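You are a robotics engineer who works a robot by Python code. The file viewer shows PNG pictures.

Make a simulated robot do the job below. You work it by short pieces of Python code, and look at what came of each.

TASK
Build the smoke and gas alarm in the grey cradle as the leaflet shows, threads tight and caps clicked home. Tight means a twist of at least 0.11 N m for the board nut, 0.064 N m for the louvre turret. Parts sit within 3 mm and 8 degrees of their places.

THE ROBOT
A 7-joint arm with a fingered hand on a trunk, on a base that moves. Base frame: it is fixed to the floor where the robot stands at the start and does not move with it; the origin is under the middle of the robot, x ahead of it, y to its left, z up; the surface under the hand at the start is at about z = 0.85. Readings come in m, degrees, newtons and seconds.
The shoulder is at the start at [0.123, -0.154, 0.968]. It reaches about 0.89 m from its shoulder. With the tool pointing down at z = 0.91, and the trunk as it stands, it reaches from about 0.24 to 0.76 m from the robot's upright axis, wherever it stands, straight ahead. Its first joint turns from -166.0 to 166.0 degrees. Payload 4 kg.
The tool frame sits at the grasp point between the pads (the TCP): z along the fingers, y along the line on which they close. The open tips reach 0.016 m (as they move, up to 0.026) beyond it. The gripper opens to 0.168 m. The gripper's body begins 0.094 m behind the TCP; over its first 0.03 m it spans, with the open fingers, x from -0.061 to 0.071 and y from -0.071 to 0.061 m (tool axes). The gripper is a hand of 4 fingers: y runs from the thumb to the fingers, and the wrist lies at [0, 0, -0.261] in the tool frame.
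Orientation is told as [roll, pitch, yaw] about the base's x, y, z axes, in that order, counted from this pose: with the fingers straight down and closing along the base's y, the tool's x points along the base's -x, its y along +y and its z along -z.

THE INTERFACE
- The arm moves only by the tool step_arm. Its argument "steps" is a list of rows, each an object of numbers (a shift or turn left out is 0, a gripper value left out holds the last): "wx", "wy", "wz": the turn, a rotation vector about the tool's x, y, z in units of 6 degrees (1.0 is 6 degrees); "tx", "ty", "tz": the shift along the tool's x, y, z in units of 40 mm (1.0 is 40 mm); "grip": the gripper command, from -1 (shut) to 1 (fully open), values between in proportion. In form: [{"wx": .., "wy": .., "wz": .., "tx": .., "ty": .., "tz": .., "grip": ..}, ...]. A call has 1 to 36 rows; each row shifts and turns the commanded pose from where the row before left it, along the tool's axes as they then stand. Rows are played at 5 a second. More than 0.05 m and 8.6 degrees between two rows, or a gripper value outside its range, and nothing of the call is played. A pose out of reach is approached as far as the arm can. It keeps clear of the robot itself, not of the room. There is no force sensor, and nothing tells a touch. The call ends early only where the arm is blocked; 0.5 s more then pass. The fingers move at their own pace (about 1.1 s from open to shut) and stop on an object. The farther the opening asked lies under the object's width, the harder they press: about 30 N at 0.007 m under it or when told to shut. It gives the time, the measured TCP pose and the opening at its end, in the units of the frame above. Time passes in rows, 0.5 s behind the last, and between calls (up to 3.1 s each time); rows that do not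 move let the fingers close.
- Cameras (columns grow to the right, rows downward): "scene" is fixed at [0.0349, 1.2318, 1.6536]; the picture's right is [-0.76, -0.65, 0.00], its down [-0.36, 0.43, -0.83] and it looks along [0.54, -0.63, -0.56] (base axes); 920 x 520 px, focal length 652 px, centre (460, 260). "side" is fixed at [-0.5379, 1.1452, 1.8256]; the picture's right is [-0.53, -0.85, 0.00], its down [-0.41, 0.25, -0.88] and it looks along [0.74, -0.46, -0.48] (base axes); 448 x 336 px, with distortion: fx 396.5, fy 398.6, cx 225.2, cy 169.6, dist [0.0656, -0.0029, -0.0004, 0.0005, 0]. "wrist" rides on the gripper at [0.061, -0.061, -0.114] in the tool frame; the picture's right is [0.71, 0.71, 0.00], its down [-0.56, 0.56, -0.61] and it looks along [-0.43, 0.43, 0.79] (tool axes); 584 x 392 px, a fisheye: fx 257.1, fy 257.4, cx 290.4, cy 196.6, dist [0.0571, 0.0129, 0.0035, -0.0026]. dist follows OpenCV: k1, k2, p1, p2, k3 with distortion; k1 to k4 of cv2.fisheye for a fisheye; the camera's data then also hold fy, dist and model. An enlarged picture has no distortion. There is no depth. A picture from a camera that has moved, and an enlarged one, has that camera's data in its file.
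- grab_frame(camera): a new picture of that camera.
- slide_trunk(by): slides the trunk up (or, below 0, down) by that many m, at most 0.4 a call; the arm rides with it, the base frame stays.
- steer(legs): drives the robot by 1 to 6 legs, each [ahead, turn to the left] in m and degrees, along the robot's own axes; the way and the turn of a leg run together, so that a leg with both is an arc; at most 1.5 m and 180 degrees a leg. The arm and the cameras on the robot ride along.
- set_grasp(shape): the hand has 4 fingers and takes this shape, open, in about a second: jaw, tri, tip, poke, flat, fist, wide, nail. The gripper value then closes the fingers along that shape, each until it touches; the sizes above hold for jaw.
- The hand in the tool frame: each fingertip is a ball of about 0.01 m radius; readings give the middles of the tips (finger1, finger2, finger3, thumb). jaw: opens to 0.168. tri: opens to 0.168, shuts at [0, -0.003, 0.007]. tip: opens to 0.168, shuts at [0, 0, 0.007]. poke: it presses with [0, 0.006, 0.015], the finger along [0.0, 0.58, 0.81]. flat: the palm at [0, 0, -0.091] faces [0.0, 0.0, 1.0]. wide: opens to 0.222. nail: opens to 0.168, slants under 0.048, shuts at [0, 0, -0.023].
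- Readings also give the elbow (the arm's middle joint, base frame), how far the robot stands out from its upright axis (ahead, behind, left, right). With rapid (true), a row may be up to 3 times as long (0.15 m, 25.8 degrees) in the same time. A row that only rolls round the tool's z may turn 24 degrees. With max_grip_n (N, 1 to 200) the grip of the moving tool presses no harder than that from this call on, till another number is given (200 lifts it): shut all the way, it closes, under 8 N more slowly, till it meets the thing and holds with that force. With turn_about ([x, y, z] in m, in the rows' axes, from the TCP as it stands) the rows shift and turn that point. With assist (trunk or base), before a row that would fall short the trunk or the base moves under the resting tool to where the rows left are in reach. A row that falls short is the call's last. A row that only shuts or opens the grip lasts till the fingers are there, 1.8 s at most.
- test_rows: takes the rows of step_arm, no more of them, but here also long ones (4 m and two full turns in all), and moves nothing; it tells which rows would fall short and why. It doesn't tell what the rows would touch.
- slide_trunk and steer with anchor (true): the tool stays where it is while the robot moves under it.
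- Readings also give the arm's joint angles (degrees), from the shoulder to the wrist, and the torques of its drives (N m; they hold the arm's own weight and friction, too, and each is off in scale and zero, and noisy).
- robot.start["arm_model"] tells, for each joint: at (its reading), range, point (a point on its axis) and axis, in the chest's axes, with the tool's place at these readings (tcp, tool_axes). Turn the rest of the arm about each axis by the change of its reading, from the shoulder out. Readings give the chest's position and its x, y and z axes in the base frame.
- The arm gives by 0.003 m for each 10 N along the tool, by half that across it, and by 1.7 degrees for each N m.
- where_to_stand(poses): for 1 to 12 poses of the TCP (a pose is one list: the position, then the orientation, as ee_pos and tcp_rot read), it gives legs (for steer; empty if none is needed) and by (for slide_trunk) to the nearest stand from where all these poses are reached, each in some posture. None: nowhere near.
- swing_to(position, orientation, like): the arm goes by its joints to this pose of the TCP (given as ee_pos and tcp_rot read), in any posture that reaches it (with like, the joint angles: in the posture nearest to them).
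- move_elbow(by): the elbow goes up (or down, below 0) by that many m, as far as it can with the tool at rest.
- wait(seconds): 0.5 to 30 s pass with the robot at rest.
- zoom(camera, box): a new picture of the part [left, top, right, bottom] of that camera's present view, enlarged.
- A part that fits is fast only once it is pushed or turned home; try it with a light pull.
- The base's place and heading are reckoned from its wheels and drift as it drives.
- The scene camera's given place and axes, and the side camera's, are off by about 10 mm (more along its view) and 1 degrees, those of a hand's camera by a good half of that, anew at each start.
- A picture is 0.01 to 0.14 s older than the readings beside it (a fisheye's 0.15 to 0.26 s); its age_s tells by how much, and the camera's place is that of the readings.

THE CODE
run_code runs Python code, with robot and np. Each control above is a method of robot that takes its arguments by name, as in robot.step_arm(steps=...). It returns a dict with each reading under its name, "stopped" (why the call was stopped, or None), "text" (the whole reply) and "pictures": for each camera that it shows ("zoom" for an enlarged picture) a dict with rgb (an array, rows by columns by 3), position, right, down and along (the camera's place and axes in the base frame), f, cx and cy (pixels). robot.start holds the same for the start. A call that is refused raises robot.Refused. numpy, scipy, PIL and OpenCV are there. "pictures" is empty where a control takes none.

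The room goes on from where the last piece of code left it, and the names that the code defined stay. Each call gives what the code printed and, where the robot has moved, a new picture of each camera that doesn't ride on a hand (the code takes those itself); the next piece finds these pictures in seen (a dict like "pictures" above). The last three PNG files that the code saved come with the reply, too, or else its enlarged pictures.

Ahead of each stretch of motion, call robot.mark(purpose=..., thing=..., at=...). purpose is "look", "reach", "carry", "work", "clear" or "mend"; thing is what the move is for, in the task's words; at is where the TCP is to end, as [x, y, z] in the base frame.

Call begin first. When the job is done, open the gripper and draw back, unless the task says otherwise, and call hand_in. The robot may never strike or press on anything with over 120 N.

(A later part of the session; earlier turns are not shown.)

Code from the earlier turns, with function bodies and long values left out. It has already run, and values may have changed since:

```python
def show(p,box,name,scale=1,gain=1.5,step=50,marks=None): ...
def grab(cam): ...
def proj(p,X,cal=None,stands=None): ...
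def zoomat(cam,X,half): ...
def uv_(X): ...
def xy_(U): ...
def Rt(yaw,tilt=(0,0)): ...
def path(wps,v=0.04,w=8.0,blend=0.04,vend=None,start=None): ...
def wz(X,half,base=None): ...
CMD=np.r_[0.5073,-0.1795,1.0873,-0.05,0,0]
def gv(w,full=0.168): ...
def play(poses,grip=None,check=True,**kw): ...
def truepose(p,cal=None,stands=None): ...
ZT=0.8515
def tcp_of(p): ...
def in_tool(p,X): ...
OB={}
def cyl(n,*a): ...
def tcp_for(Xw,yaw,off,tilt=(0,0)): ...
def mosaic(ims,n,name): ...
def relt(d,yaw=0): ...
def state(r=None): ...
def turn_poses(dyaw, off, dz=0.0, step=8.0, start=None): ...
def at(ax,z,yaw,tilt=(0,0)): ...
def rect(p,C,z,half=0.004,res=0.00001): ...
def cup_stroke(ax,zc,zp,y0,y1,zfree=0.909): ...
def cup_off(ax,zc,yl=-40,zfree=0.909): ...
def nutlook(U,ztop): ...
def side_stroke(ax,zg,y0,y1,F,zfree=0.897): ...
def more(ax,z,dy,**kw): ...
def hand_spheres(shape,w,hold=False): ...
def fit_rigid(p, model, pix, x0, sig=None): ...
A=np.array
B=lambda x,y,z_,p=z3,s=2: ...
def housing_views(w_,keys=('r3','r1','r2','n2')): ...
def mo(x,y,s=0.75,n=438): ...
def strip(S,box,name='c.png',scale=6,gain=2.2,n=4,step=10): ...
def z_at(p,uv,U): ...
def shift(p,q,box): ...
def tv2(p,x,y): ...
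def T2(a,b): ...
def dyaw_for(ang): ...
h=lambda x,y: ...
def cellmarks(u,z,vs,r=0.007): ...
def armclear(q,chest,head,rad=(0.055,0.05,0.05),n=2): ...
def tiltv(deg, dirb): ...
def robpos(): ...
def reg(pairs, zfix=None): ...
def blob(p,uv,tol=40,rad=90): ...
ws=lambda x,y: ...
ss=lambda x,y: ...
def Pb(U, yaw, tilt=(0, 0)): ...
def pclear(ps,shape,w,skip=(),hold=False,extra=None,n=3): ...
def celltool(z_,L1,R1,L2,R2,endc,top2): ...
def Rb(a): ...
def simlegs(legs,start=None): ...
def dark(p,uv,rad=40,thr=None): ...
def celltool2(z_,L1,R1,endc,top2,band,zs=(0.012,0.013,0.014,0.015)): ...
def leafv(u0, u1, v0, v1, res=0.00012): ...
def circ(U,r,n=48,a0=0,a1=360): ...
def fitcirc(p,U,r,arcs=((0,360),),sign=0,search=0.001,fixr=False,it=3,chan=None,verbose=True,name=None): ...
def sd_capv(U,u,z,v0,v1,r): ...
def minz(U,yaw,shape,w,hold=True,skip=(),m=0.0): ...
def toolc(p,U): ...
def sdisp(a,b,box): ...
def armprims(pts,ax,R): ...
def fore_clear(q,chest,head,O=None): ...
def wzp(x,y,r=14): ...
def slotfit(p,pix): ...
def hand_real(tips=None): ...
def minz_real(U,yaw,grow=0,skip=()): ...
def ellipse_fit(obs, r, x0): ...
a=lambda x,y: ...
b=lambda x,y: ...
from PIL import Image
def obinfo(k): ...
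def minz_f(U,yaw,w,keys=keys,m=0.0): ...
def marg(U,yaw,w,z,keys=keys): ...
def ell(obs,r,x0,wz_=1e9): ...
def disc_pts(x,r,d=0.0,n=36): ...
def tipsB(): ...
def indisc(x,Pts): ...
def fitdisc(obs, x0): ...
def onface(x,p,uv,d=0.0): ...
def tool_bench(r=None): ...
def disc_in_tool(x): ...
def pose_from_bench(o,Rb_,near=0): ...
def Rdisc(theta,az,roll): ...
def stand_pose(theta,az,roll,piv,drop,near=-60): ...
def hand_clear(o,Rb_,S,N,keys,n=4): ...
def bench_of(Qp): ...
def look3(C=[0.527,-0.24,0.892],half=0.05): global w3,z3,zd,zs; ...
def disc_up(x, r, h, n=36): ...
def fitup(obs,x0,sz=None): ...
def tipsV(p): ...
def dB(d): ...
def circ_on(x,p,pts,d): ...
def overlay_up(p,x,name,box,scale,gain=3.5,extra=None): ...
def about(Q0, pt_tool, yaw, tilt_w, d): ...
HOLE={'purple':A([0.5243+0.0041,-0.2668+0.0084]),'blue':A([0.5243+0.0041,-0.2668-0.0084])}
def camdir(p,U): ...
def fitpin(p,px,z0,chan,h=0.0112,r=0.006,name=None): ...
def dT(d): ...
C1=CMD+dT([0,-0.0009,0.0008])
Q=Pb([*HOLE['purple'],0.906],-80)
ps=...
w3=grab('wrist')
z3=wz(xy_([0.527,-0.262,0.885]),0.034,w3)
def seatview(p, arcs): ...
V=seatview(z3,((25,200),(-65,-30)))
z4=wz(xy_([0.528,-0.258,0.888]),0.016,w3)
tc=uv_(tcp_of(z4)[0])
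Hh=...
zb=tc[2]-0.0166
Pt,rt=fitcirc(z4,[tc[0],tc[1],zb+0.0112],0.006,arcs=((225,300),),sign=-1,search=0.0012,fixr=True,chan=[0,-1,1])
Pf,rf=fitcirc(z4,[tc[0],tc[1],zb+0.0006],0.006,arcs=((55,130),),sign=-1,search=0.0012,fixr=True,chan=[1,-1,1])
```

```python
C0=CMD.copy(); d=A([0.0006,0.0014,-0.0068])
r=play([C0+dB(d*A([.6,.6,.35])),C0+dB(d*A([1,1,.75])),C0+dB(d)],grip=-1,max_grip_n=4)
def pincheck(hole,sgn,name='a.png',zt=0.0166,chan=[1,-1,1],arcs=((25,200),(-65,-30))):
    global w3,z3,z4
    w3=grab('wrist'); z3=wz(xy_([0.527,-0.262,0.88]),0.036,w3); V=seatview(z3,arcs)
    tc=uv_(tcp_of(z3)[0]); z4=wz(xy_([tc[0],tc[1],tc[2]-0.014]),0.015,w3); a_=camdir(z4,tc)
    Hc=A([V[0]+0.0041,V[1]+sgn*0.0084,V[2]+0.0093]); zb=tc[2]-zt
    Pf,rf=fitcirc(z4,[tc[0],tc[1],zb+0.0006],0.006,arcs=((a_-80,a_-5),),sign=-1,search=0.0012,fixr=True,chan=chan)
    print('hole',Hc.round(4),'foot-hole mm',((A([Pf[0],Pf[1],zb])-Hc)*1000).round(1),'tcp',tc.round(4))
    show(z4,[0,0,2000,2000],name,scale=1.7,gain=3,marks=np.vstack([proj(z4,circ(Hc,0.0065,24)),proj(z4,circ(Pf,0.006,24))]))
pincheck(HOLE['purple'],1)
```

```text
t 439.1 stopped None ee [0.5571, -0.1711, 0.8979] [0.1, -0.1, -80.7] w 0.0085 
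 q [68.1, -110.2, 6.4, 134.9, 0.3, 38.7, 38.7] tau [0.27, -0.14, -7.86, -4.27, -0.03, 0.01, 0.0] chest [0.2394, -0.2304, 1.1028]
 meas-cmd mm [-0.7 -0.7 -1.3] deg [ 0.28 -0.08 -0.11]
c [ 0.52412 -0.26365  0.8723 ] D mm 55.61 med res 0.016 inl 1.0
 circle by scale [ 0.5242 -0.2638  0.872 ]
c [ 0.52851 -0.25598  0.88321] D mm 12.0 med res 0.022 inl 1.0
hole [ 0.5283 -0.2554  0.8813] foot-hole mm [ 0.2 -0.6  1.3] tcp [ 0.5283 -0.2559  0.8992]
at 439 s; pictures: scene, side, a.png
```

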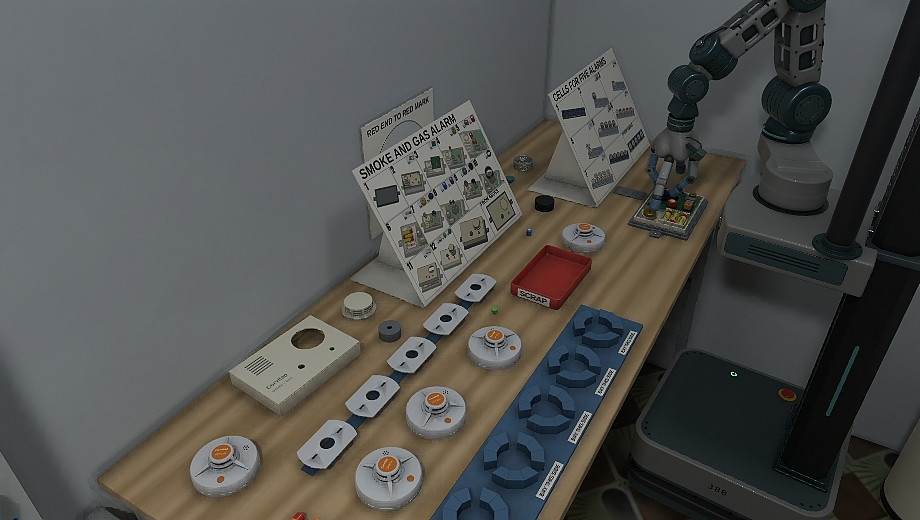

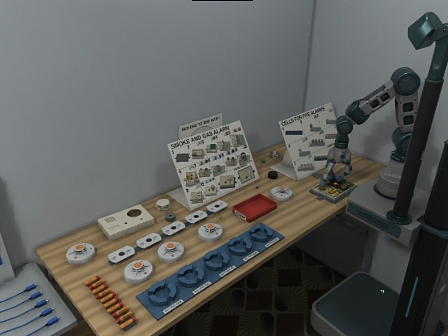

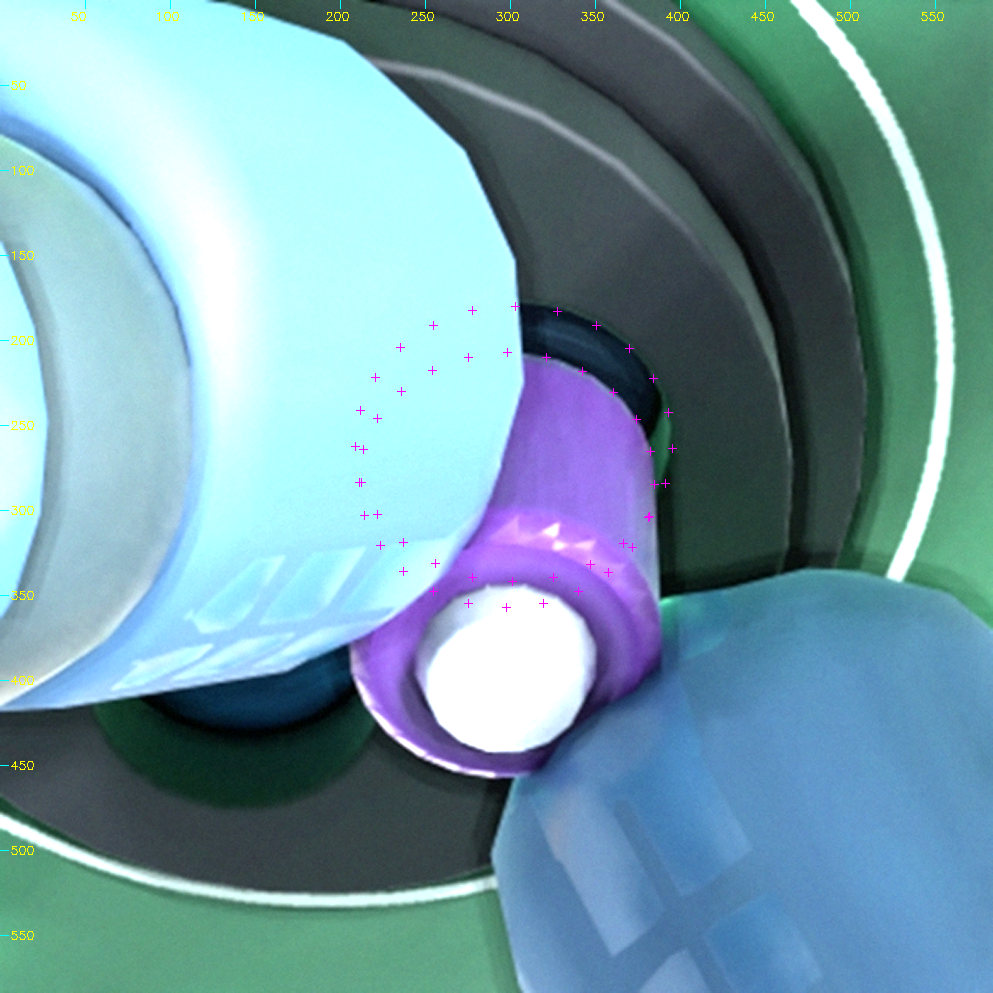

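```python
C0=CMD.copy(); d=A([-0.0003,0.0007,-0.0026])
r=play([C0+dB(d*A([1,1,.2])),C0+dB(d*A([1,1,.6])),C0+dB(d)],grip=-1,max_grip_n=4); state()
pincheck(HOLE['purple'],1)
```

```text
t 439.8 stopped None ee [0.557, -0.1696, 0.8979] [0.1, -0.2, -80.9] w 0.0085 
 q [68.1, -110.2, 6.5, 135.0, 0.3, 38.5, 38.8] tau [-0.05, -0.14, -6.78, -3.47, -0.14, -0.18, -0.01] chest [0.2392, -0.2305, 1.1029]
 meas-cmd mm [-0.4  0.1  1.3] deg [ 0.08 -0.18 -0.13]
tips [[107.4, 0.7, 0.4], [-0.7, 13.9, 6.2], [-108.3, 0.0, -1.5], [0.8, -13.1, 6.8]]
c [ 0.52454 -0.26583  0.8723 ] D mm 55.36 med res 0.017 inl 1.0
 circle by scale [ 0.5249 -0.2663  0.8714]
c [ 0.52859 -0.25777  0.88074] D mm 12.0 med res 0.023 inl 1.0
hole [ 0.529  -0.2579  0.8807] foot-hole mm [-0.4  0.1 -0.5] tcp [ 0.5283 -0.2577  0.8967]
at 440 s; pictures: scene, side, a.png
```

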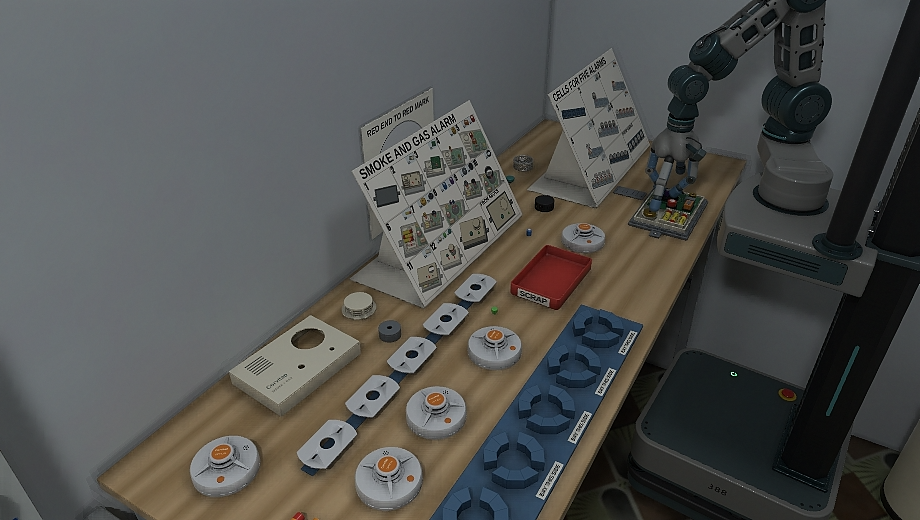

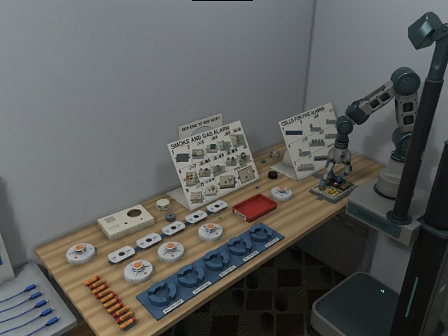

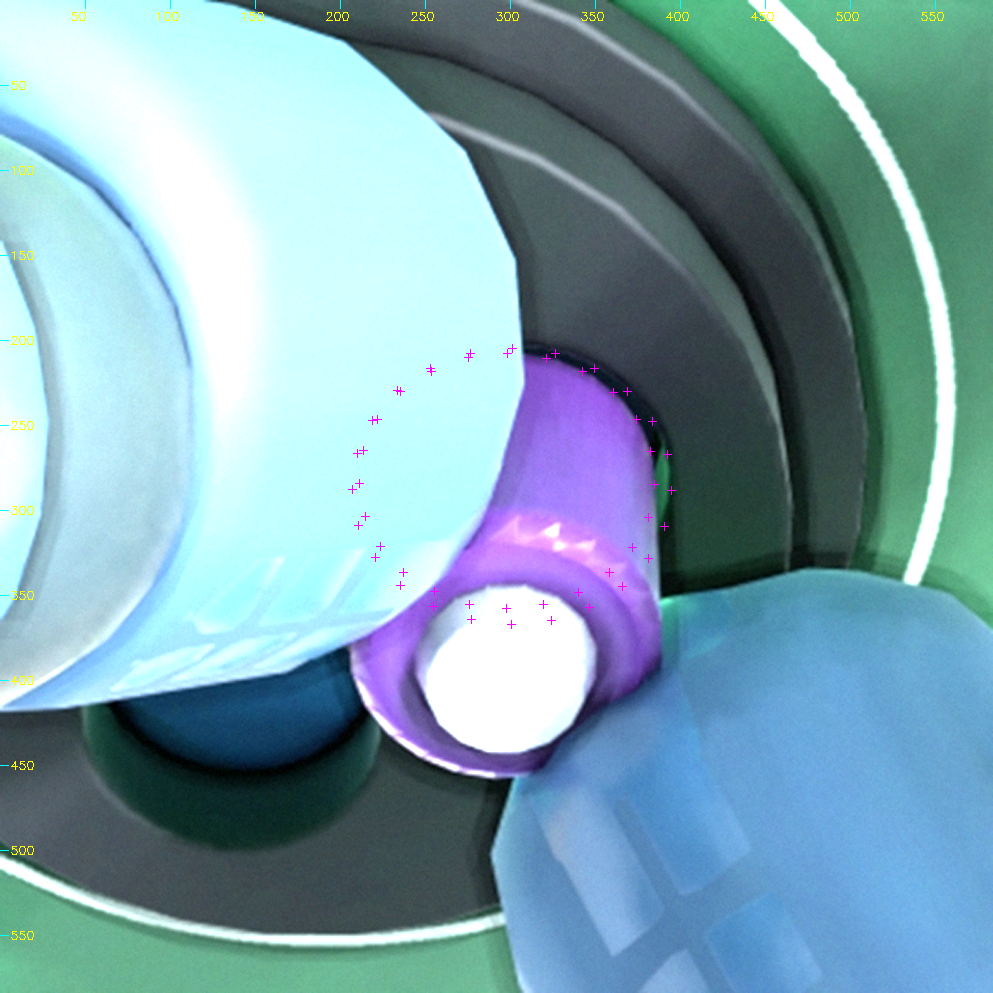

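```python
C0=CMD.copy()
r=play([C0+A([0,0,0.0006,0,0,0]),C0+A([0,0,0.0006,0,0,0])],grip=[-1,gv(0.021)],max_grip_n=4); state()
w3=grab('wrist'); z4=wz(xy_([0.528,-0.259,0.884]),0.02,w3); show(z4,[0,0,2000,2000],'a.png',scale=1.5,gain=2.6)
zs=zoomat('scene',xy_([0.524,-0.26,0.88]),0.03); zd=zoomat('side',xy_([0.524,-0.26,0.88]),0.03)
i1=show(zs,[370,170,550,320],None,scale=5,gain=3.5); i2=show(zd,[180,130,270,205],None,scale=10,gain=3.2); Image.fromarray(np.hstack([i1,i2])).save('b.png')
```

```text
t 441.3 stopped None ee [0.5573, -0.1696, 0.8975] [0.1, -0.1, -80.8] w 0.0231 
 q [68.1, -110.2, 6.6, 135.0, 0.3, 38.5, 38.7] tau [0.03, -0.17, -6.91, -3.53, -0.28, 0.16, 0.0] chest [0.2394, -0.2305, 1.1028]
 meas-cmd mm [-0.1  0.1  0.3] deg [ 0.18 -0.08 -0.11]
tips [[122.4, -0.8, -12.1], [-0.4, 19.9, 6.6], [-122.7, -0.9, -11.0], [0.1, -21.4, 5.1]]
at 441 s; pictures: scene, side, a.png, b.png
```

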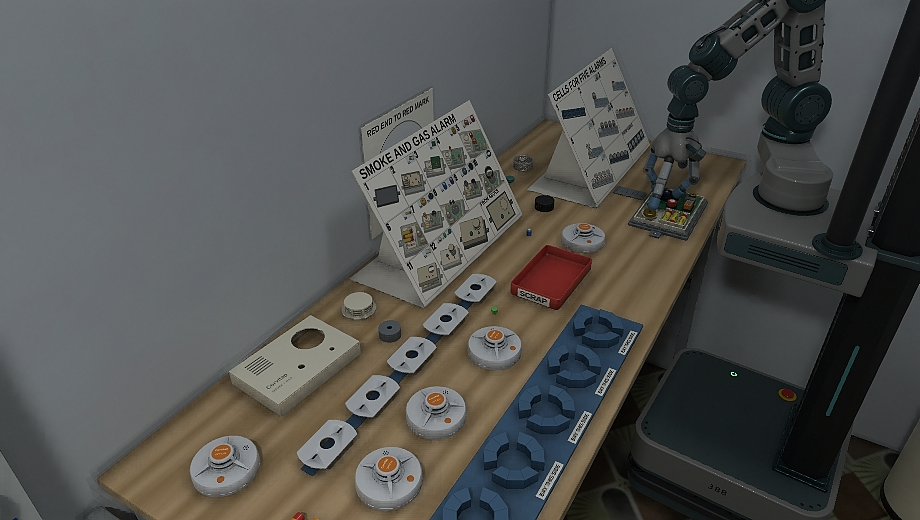

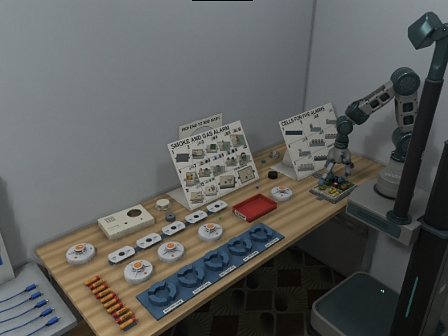

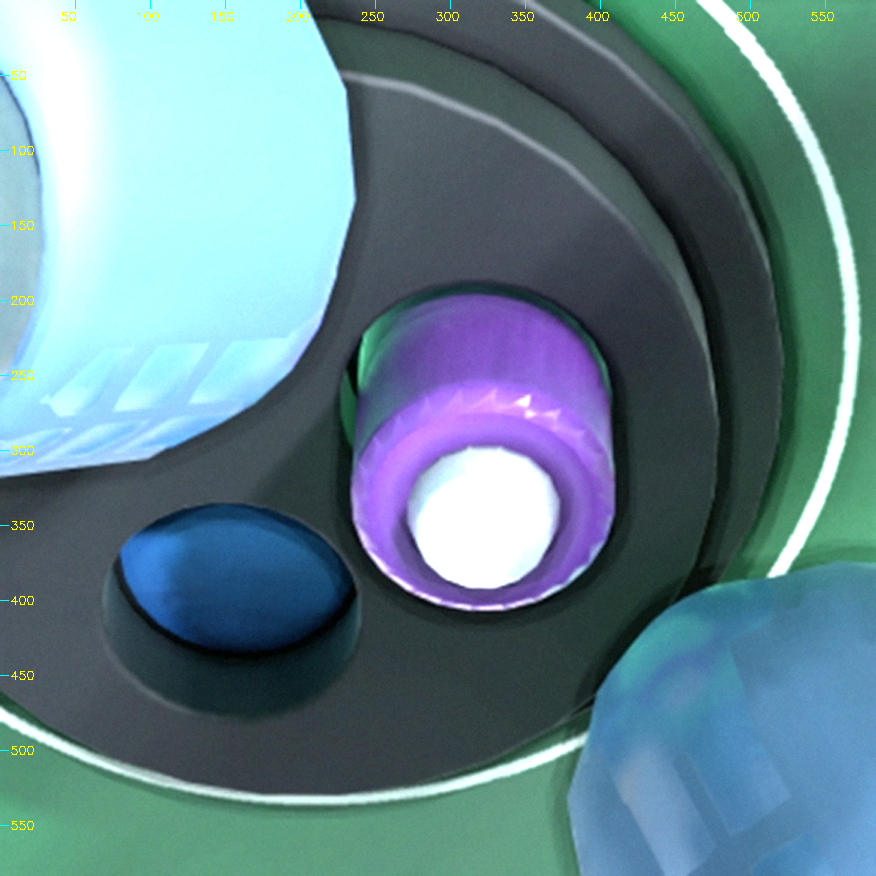

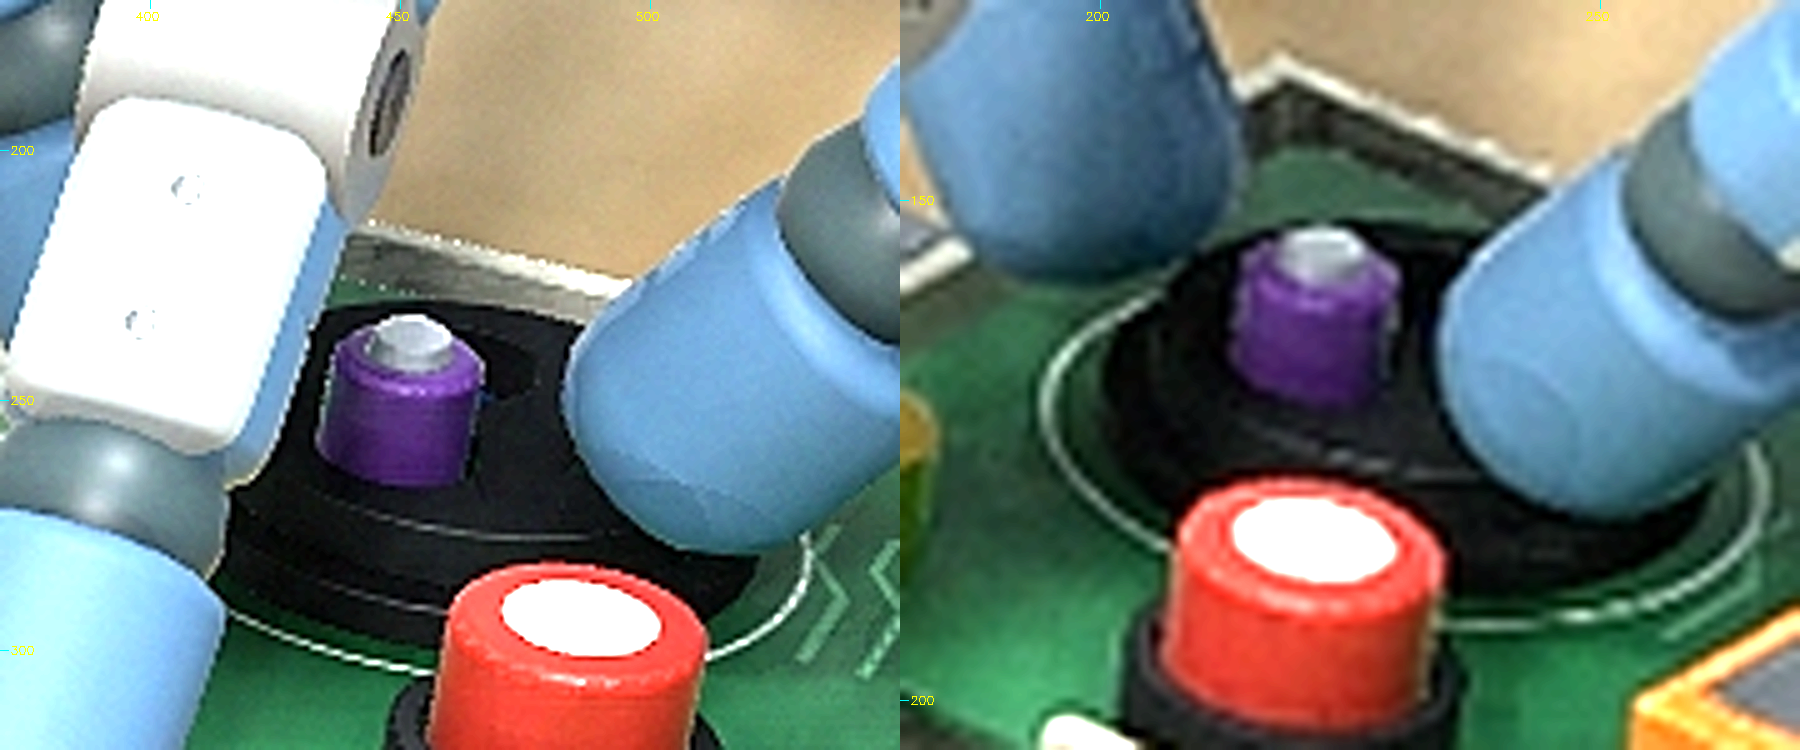

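```python
zs0=zs
C0=CMD.copy()
robot.mark(purpose='work',thing='purple emitter',at=[float(x) for x in (C0[:3]+[0,0,0.003])])
zz_=[0.005,0.011,0.013,0.013,0.011,0.0085,0.006,0.004,0.003]
ps=[C0+dB([0.0002,0,z_]) for z_ in zz_]
r=play(ps,grip=[gv(0.021),gv(0.021)]+[-1]*7,max_grip_n=15); state()
zs=zoomat('scene',xy_([0.524,-0.26,0.88]),0.03)
Image.fromarray(np.hstack([show(zs0,[400,180,520,300],None,scale=7,gain=3.5),show(zs,[400,180,520,300],None,scale=7,gain=3.5)])).save('b.png')
```

```text
t 443.7 stopped None ee [0.5587, -0.1704, 0.9019] [0.2, -0.3, -80.8] w 0.0 
 q [67.8, -110.0, 5.5, 134.8, 0.3, 39.6, 38.9] tau [-0.16, -0.17, -4.76, -2.45, -0.13, -0.36, -0.01] chest [0.2388, -0.2307, 1.1029]
 meas-cmd mm [ 1.1 -0.7  1.7] deg [ 0.18 -0.26 -0.25]
tips [[107.9, 0.1, 0.1], [-1.0, 7.9, 6.5], [-107.0, 0.1, -0.2], [0.2, -4.6, 6.5]]
at 444 s; pictures: scene, side, b.png
```

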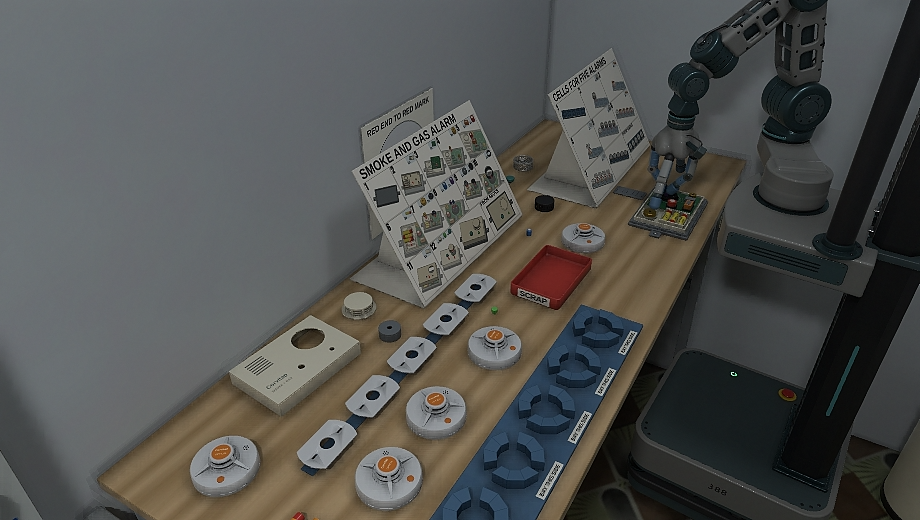

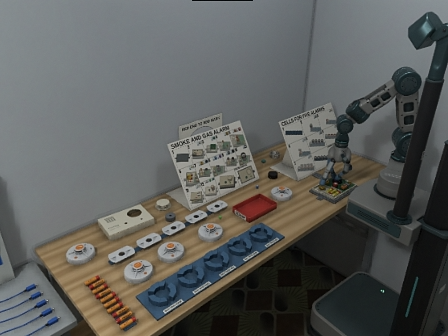

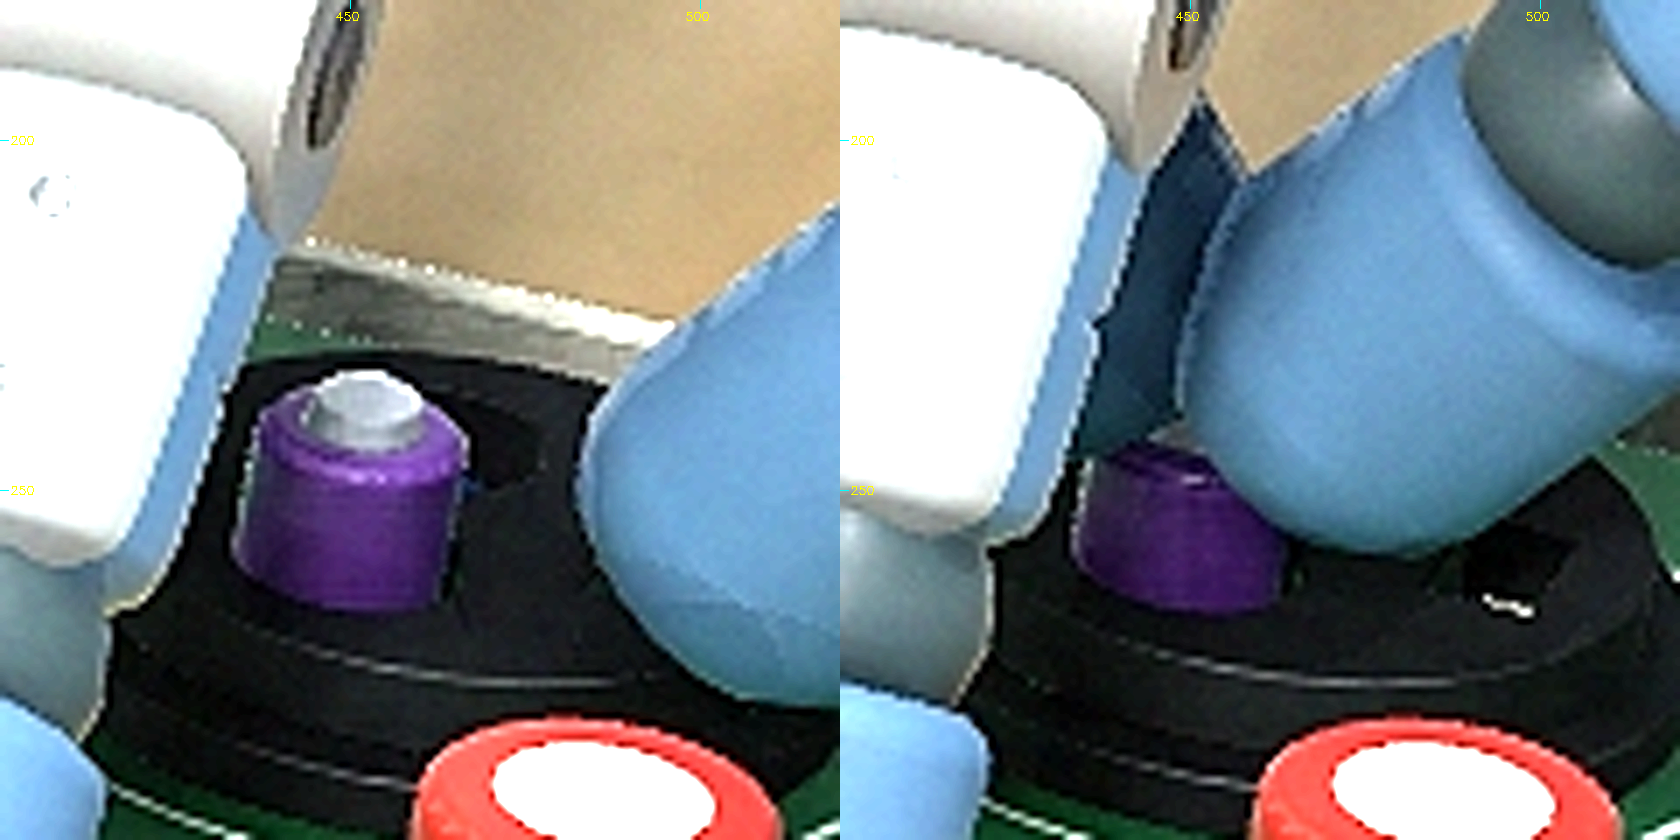

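```python
Hr,rr_=fitcirc(z4,[0.5288,-0.2745,0.8816],0.0065,arcs=((250,380),(100,170)),sign=1,search=0.0012,chan=[1,0,0])
print(camdir(z4,Hr))
for dz_ in (0.0045,0.005,0.0055,0.006):
    Hf,rf=fitcirc(z4,[Hr[0],Hr[1],0.8816-dz_],0.0062,arcs=((260,370),),sign=-1,search=0.0008,chan=[0,0,1],verbose=False); print(dz_,((Hf-Hr)*1000).round(2),round(rf*2000,2))
show(z4,[30,300,280,520],'a.png',scale=4,gain=4,marks=np.vstack([proj(z4,circ(Hr,rr_,24)),proj(z4,circ(Hr-[0,0,0.0055],rr_,24))]))
```

```text
c [ 0.52842 -0.27412  0.8816 ] D mm 12.71 med res 0.034 inl 0.85
127.47769647345481
0.0045 [-0.25  0.14 -4.5 ] 11.56
0.005 [-0.03 -0.16 -5.  ] 11.52
0.0055 [ 0.16 -0.39 -5.5 ] 11.65
0.006 [ 0.38 -0.7  -6.  ] 11.61
at 444 s; pictures: a.png
```

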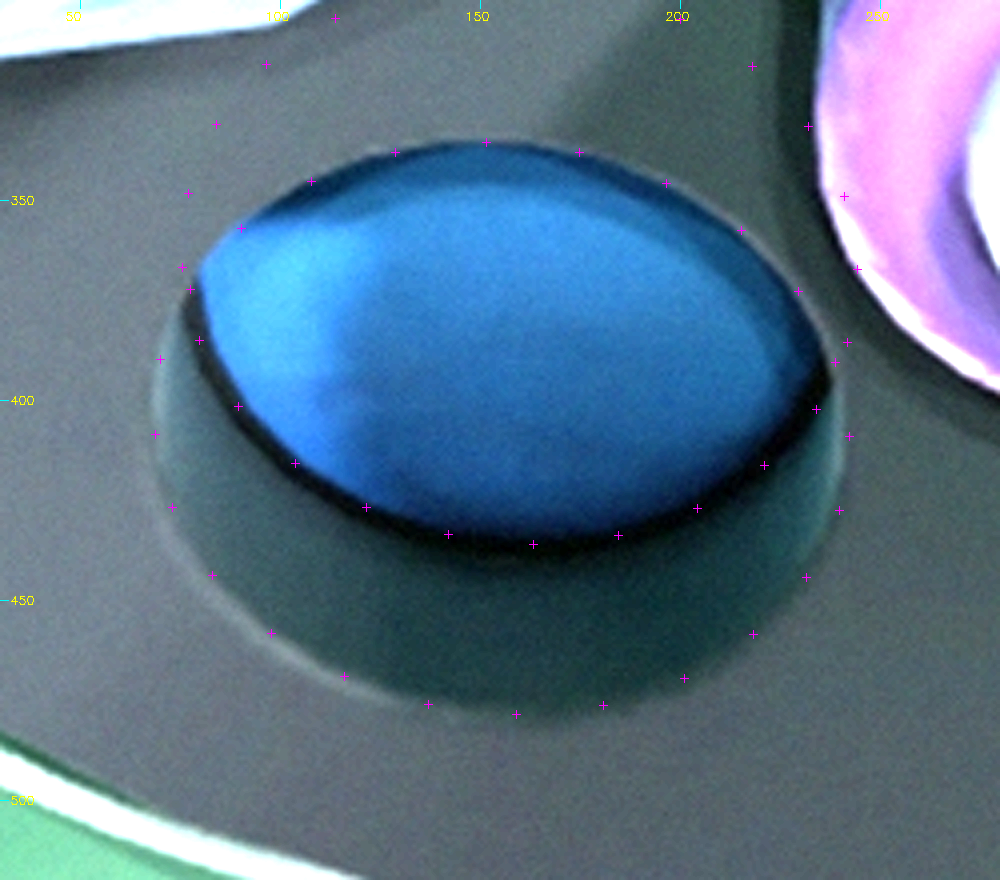

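```python
C0=CMD.copy()
r=play([C0+A([0,0,-0.0015,0,0,0]),C0+A([0,0,-0.003,0,0,0])],grip=-1,max_grip_n=15)
zs=zoomat('scene',xy_([0.524,-0.26,0.88]),0.03)
Image.fromarray(np.hstack([show(zs0,[400,180,520,300],None,scale=7,gain=3.5),show(zs,[400,180,520,300],None,scale=7,gain=3.5)])).save('b.png')
```

```text
t 444.3 stopped None ee [0.5585, -0.1704, 0.9018] [0.3, -0.2, -80.8] w 0.0 
 q [67.8, -110.0, 5.5, 134.9, 0.3, 39.4, 38.9] tau [0.03, -0.32, -3.34, -1.0, -0.19, -0.3, -0.03] chest [0.2363, -0.23, 1.1026]
 meas-cmd mm [ 0.9 -0.7  4.6] deg [ 0.18 -0.15 -0.33]
at 444 s; pictures: scene, side, b.png
```

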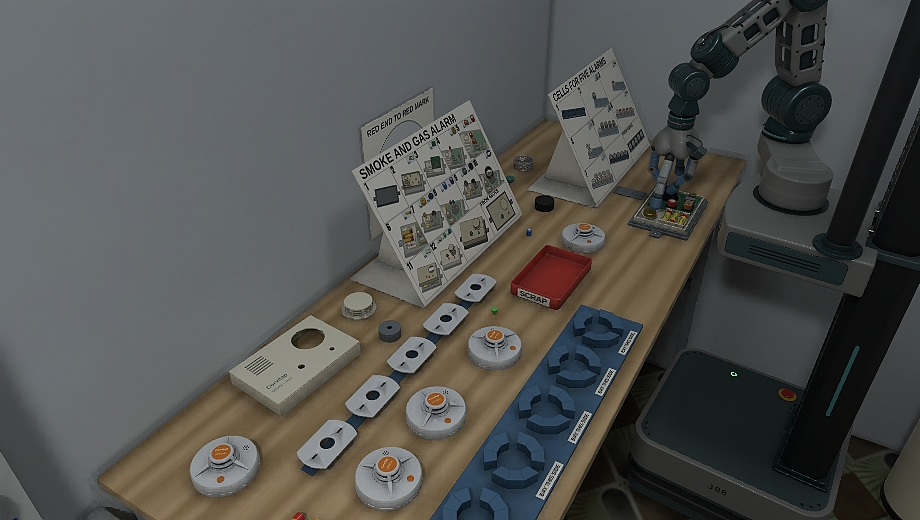

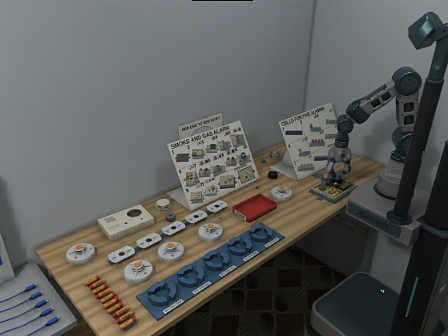

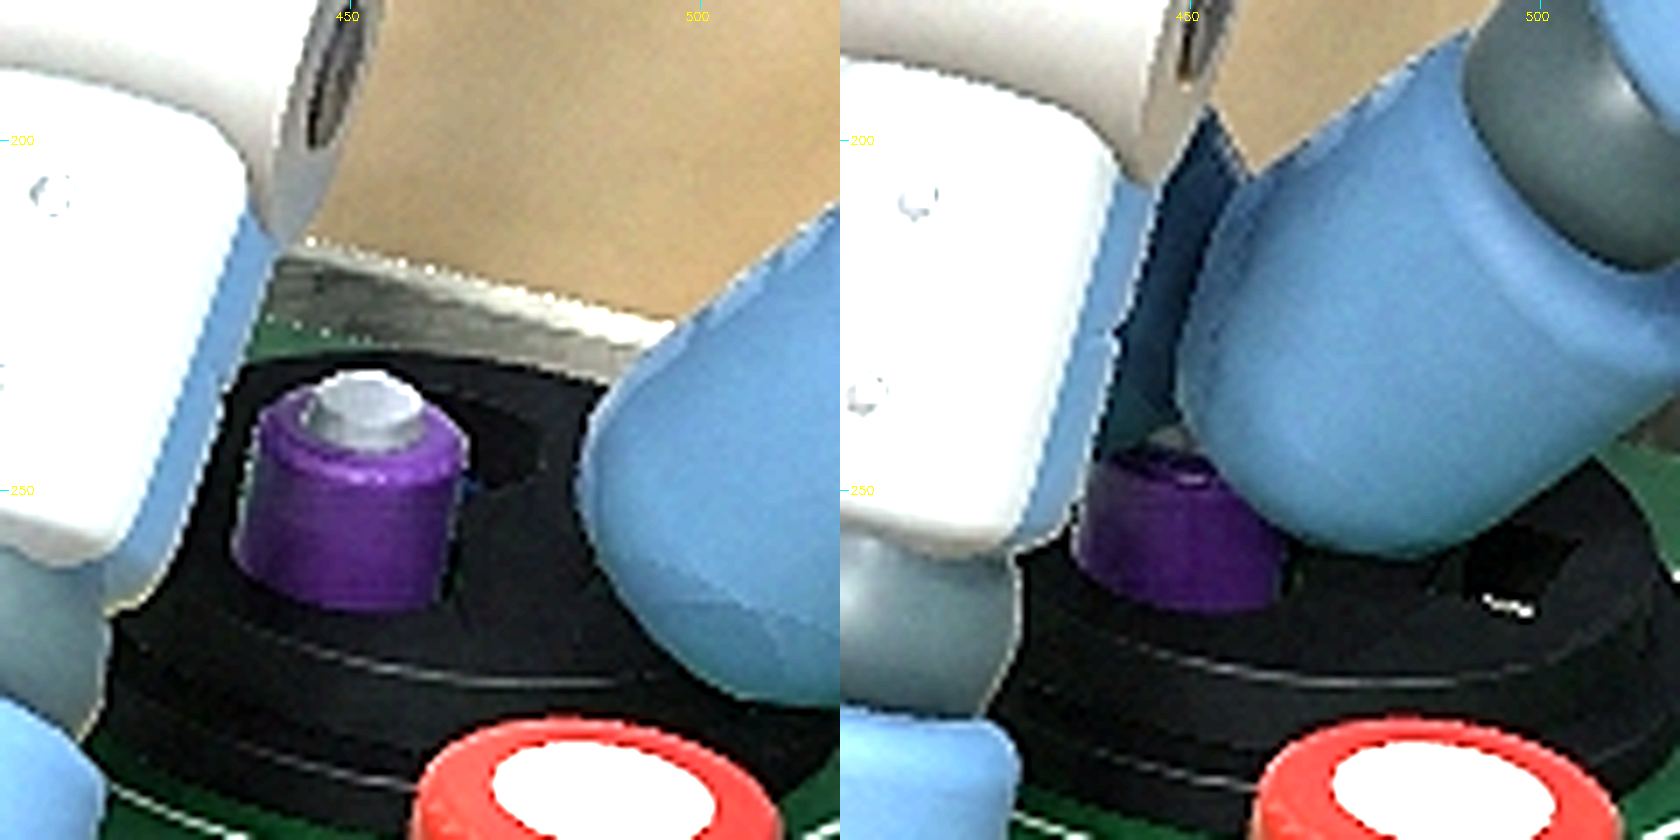

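```python
cyl('purpleS',*HOLE['purple'],0.006,0.8897); cyl('purpleT',*HOLE['purple'],0.0035,0.8922)
UB=A([0.758,0.035]); Q=Pb([UB[0]-0.002,UB[1]+0.002,0.896],-88)
robot.mark(purpose='reach',thing='blue receiver',at=[float(x) for x in Pb([UB[0],UB[1],0.869],-88)[:3]])
ps=path([CMD+A([0,0,0.04,0,0,0]),Pb([0.66,-0.08,0.945],-85),Pb([0.752,0.03,0.93],-88),Q],v=0.045,blend=0.025)
print(len(ps),pclear(ps[2:],'tip',0.028,n=4))
r=play(ps,grip=[-1]+[gv(0.028)]*(len(ps)-1),max_grip_n=200); state()
w3=grab('wrist'); z3=wz(xy_([UB[0],UB[1],0.86]),0.022,w3); show(z3,[0,0,2000,2000],'a.png',scale=1.5,gain=1.6,marks=proj(z3,circ([UB[0],UB[1],0.8635],0.006,12)))
Image.fromarray(w3['rgb']).resize((1168,784)).save('b.png')
zs=zoomat('scene',xy_([0.524,-0.26,0.88]),0.03); show(zs,[380,190,540,320],'c.png',scale=5,gain=3.5)
```

```text
12 [(13.6, 'blue', 'f29', 9), (19.9, 'L2', 'f39', 6), (24.1, 'L1', 'f23', 9), (32.1, 'lab', 'f39', 9)]
t 447.2 stopped None ee [0.7383, 0.1544, 0.8961] [0.1, -0.3, -89.0] w 0.0277 
 q [17.8, -68.1, 49.9, 65.5, 0.4, 64.7, 55.0] tau [0.73, -0.51, -17.16, -5.72, 0.02, -0.12, -0.05] chest [0.2383, -0.2307, 1.1051]
 meas-cmd mm [ 1.3 -0.5  0.1] deg [-0.02 -0.3  -0.11]
tips [[123.6, 0.5, -13.6], [-0.7, 23.6, 7.6], [-123.5, 0.1, -13.3], [0.2, -24.4, 7.0]]
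at 447 s; pictures: scene, side, a.png, b.png, c.png
```

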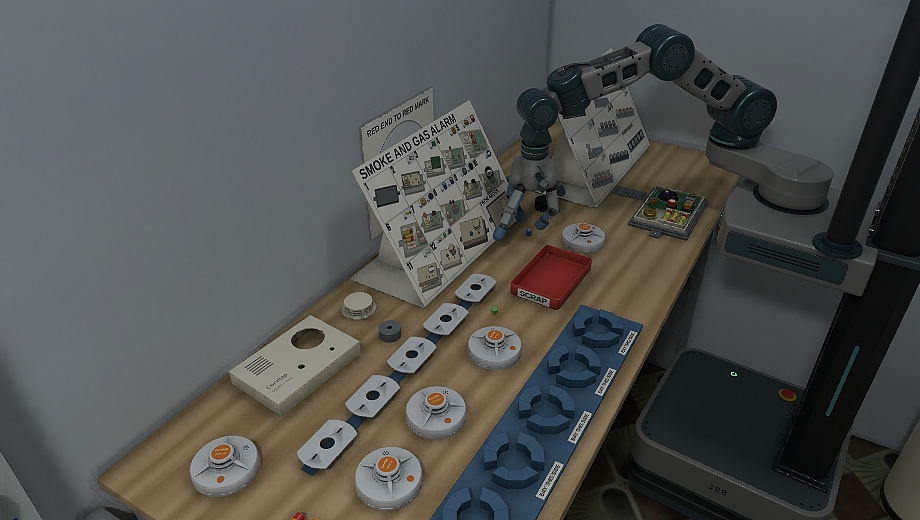

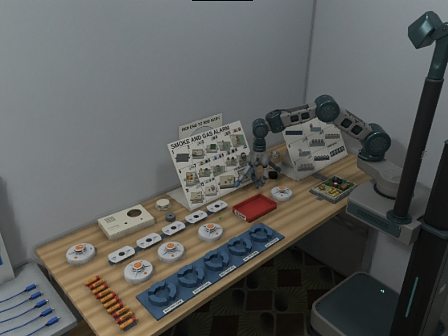

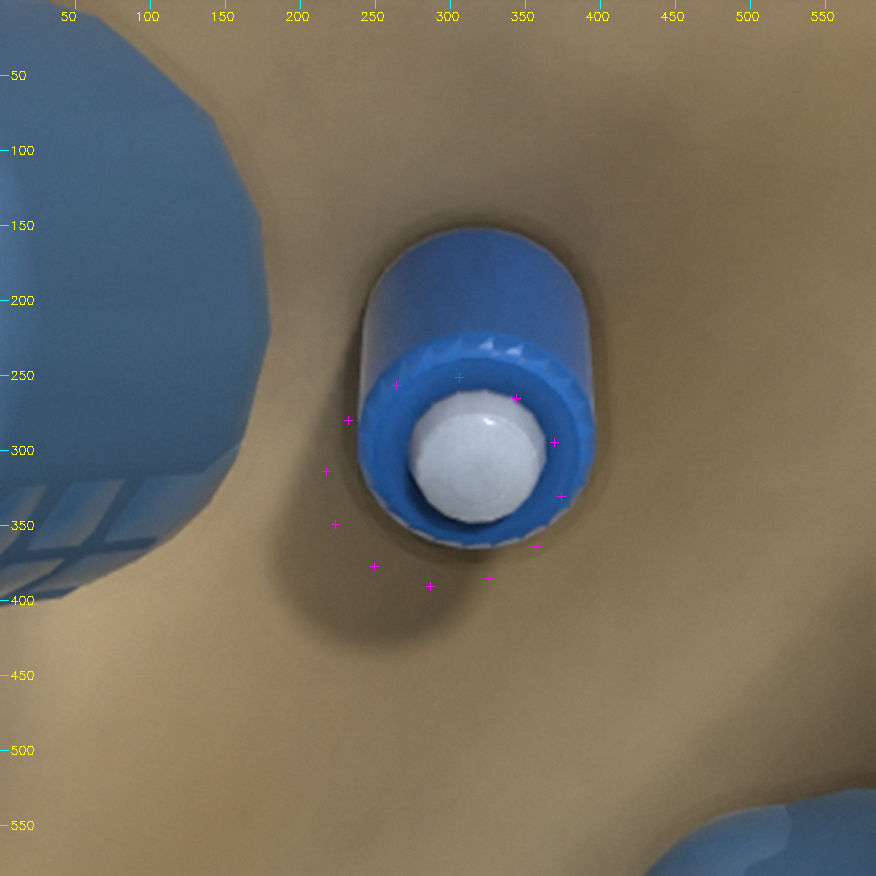

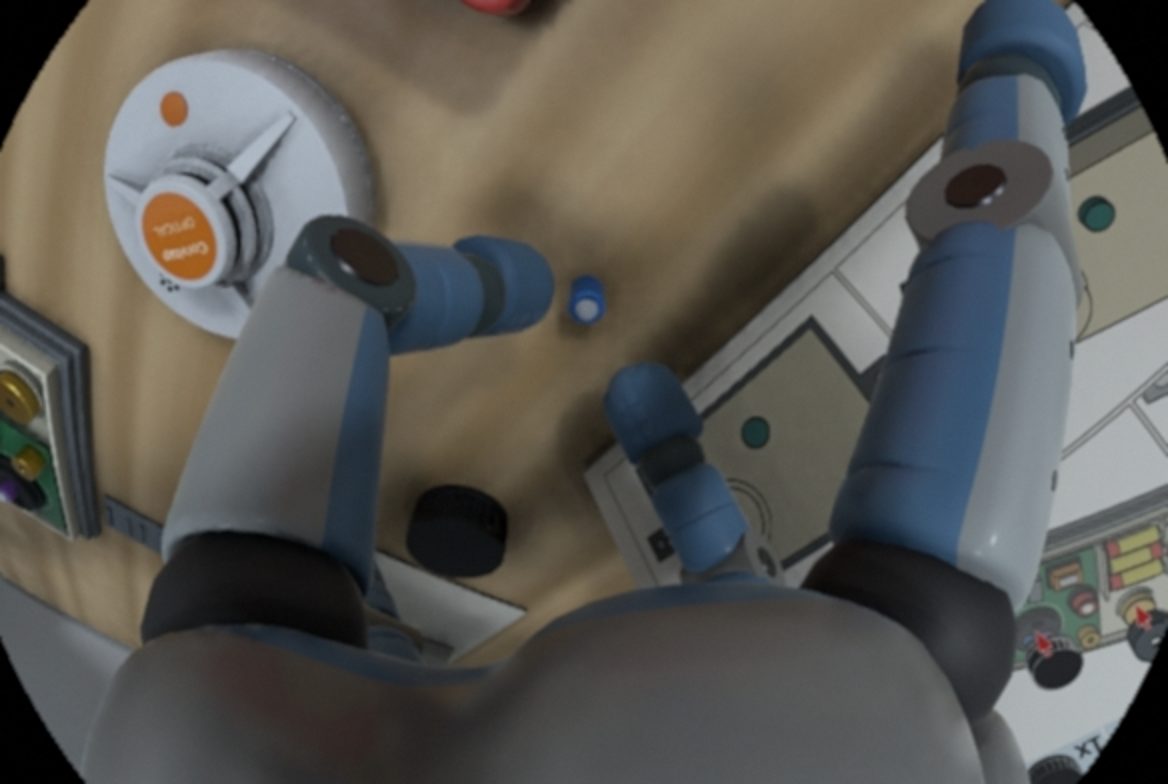

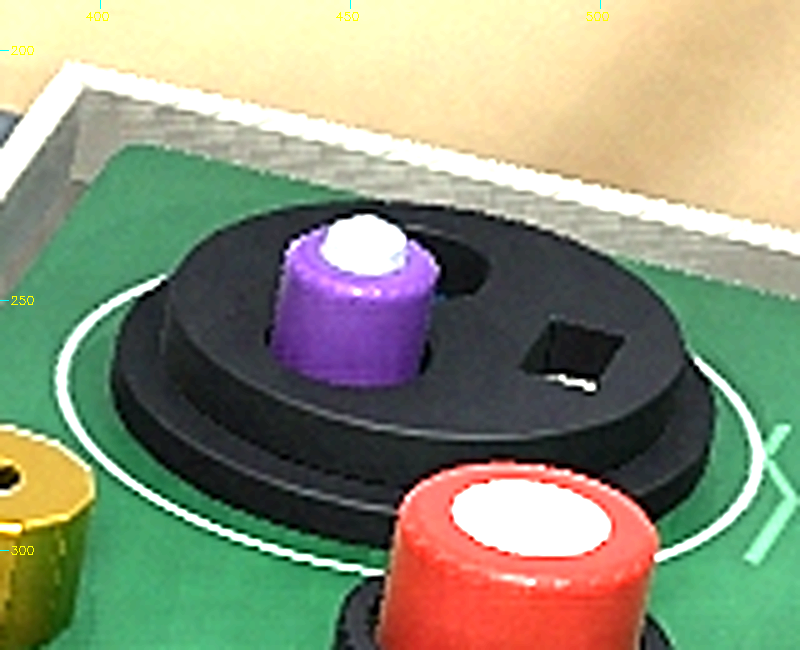

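```python
LABV=[wz(xy_([0.783,-0.103,0.862]),0.04,w3)]; W_blue=w3
Ut,Ub_=fitpin(z3,(477/1.5,438/1.5),ZT,[-1,0,1],h=0.0121)
tc=uv_(tcp_of(z3)[0]); print(tc.round(4))
c_=(Ut+Ub_)/2; d=A([c_[0],c_[1],0.869])-tc; C0=CMD.copy(); print(d.round(4))
ps=path([C0+dB(d*A([1,1,0.5])),C0+dB(d)],v=0.008,blend=0.006)
r=play(ps,grip=gv(0.021),max_grip_n=200); state()
w3=grab('wrist'); z3=wz(xy_([c_[0],c_[1],0.858]),0.02,w3)
Ut,Ub_=fitpin(z3,proj(z3,xy_([c_[0],c_[1],0.8635])),ZT,[-1,0,1],h=0.0121,name='a.png')
print('in tool',(in_tool(z3,xy_(Ut))*1000).round(1),(in_tool(z3,xy_(Ub_))*1000).round(1),uv_(tcp_of(z3)[0]).round(4))
show(LABV[0],[0,0,2000,2000],'b.png',scale=1.5,gain=3)
```

```text
c [0.75775 0.03805 0.8636 ] D mm 12.05 med res 0.052 inl 0.87
c [0.75781 0.03818 0.8521 ] D mm 11.78 med res 0.024 inl 1.0
[0.7556 0.0377 0.8953]
[ 0.0022  0.0004 -0.0263]
t 448.7 stopped None ee [0.7397, 0.1554, 0.8688] [0.1, -0.3, -89.0] w 0.0219 
 q [18.3, -68.5, 53.1, 64.7, 0.4, 62.3, 54.9] tau [0.62, -0.07, -17.61, -5.5, 0.01, -0.08, -0.02] chest [0.2375, -0.2307, 1.1016]
 meas-cmd mm [ 0.6 -0.3 -0.9] deg [-0.02 -0.3  -0.11]
tips [[123.6, 0.5, -13.6], [0.3, 19.1, 6.9], [-124.3, 0.1, -11.9], [-0.4, -19.7, 7.0]]
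c [0.75764 0.03919 0.8636 ] D mm 11.75 med res 0.044 inl 0.87
c [0.75756 0.03928 0.8521 ] D mm 11.6 med res 0.025 inl 0.84
in tool [ 0.4 -1.3  4.7] [ 0.5 -1.4 16.2] [0.7589 0.0386 0.8683]
at 449 s; pictures: scene, side, a.png, b.png
```

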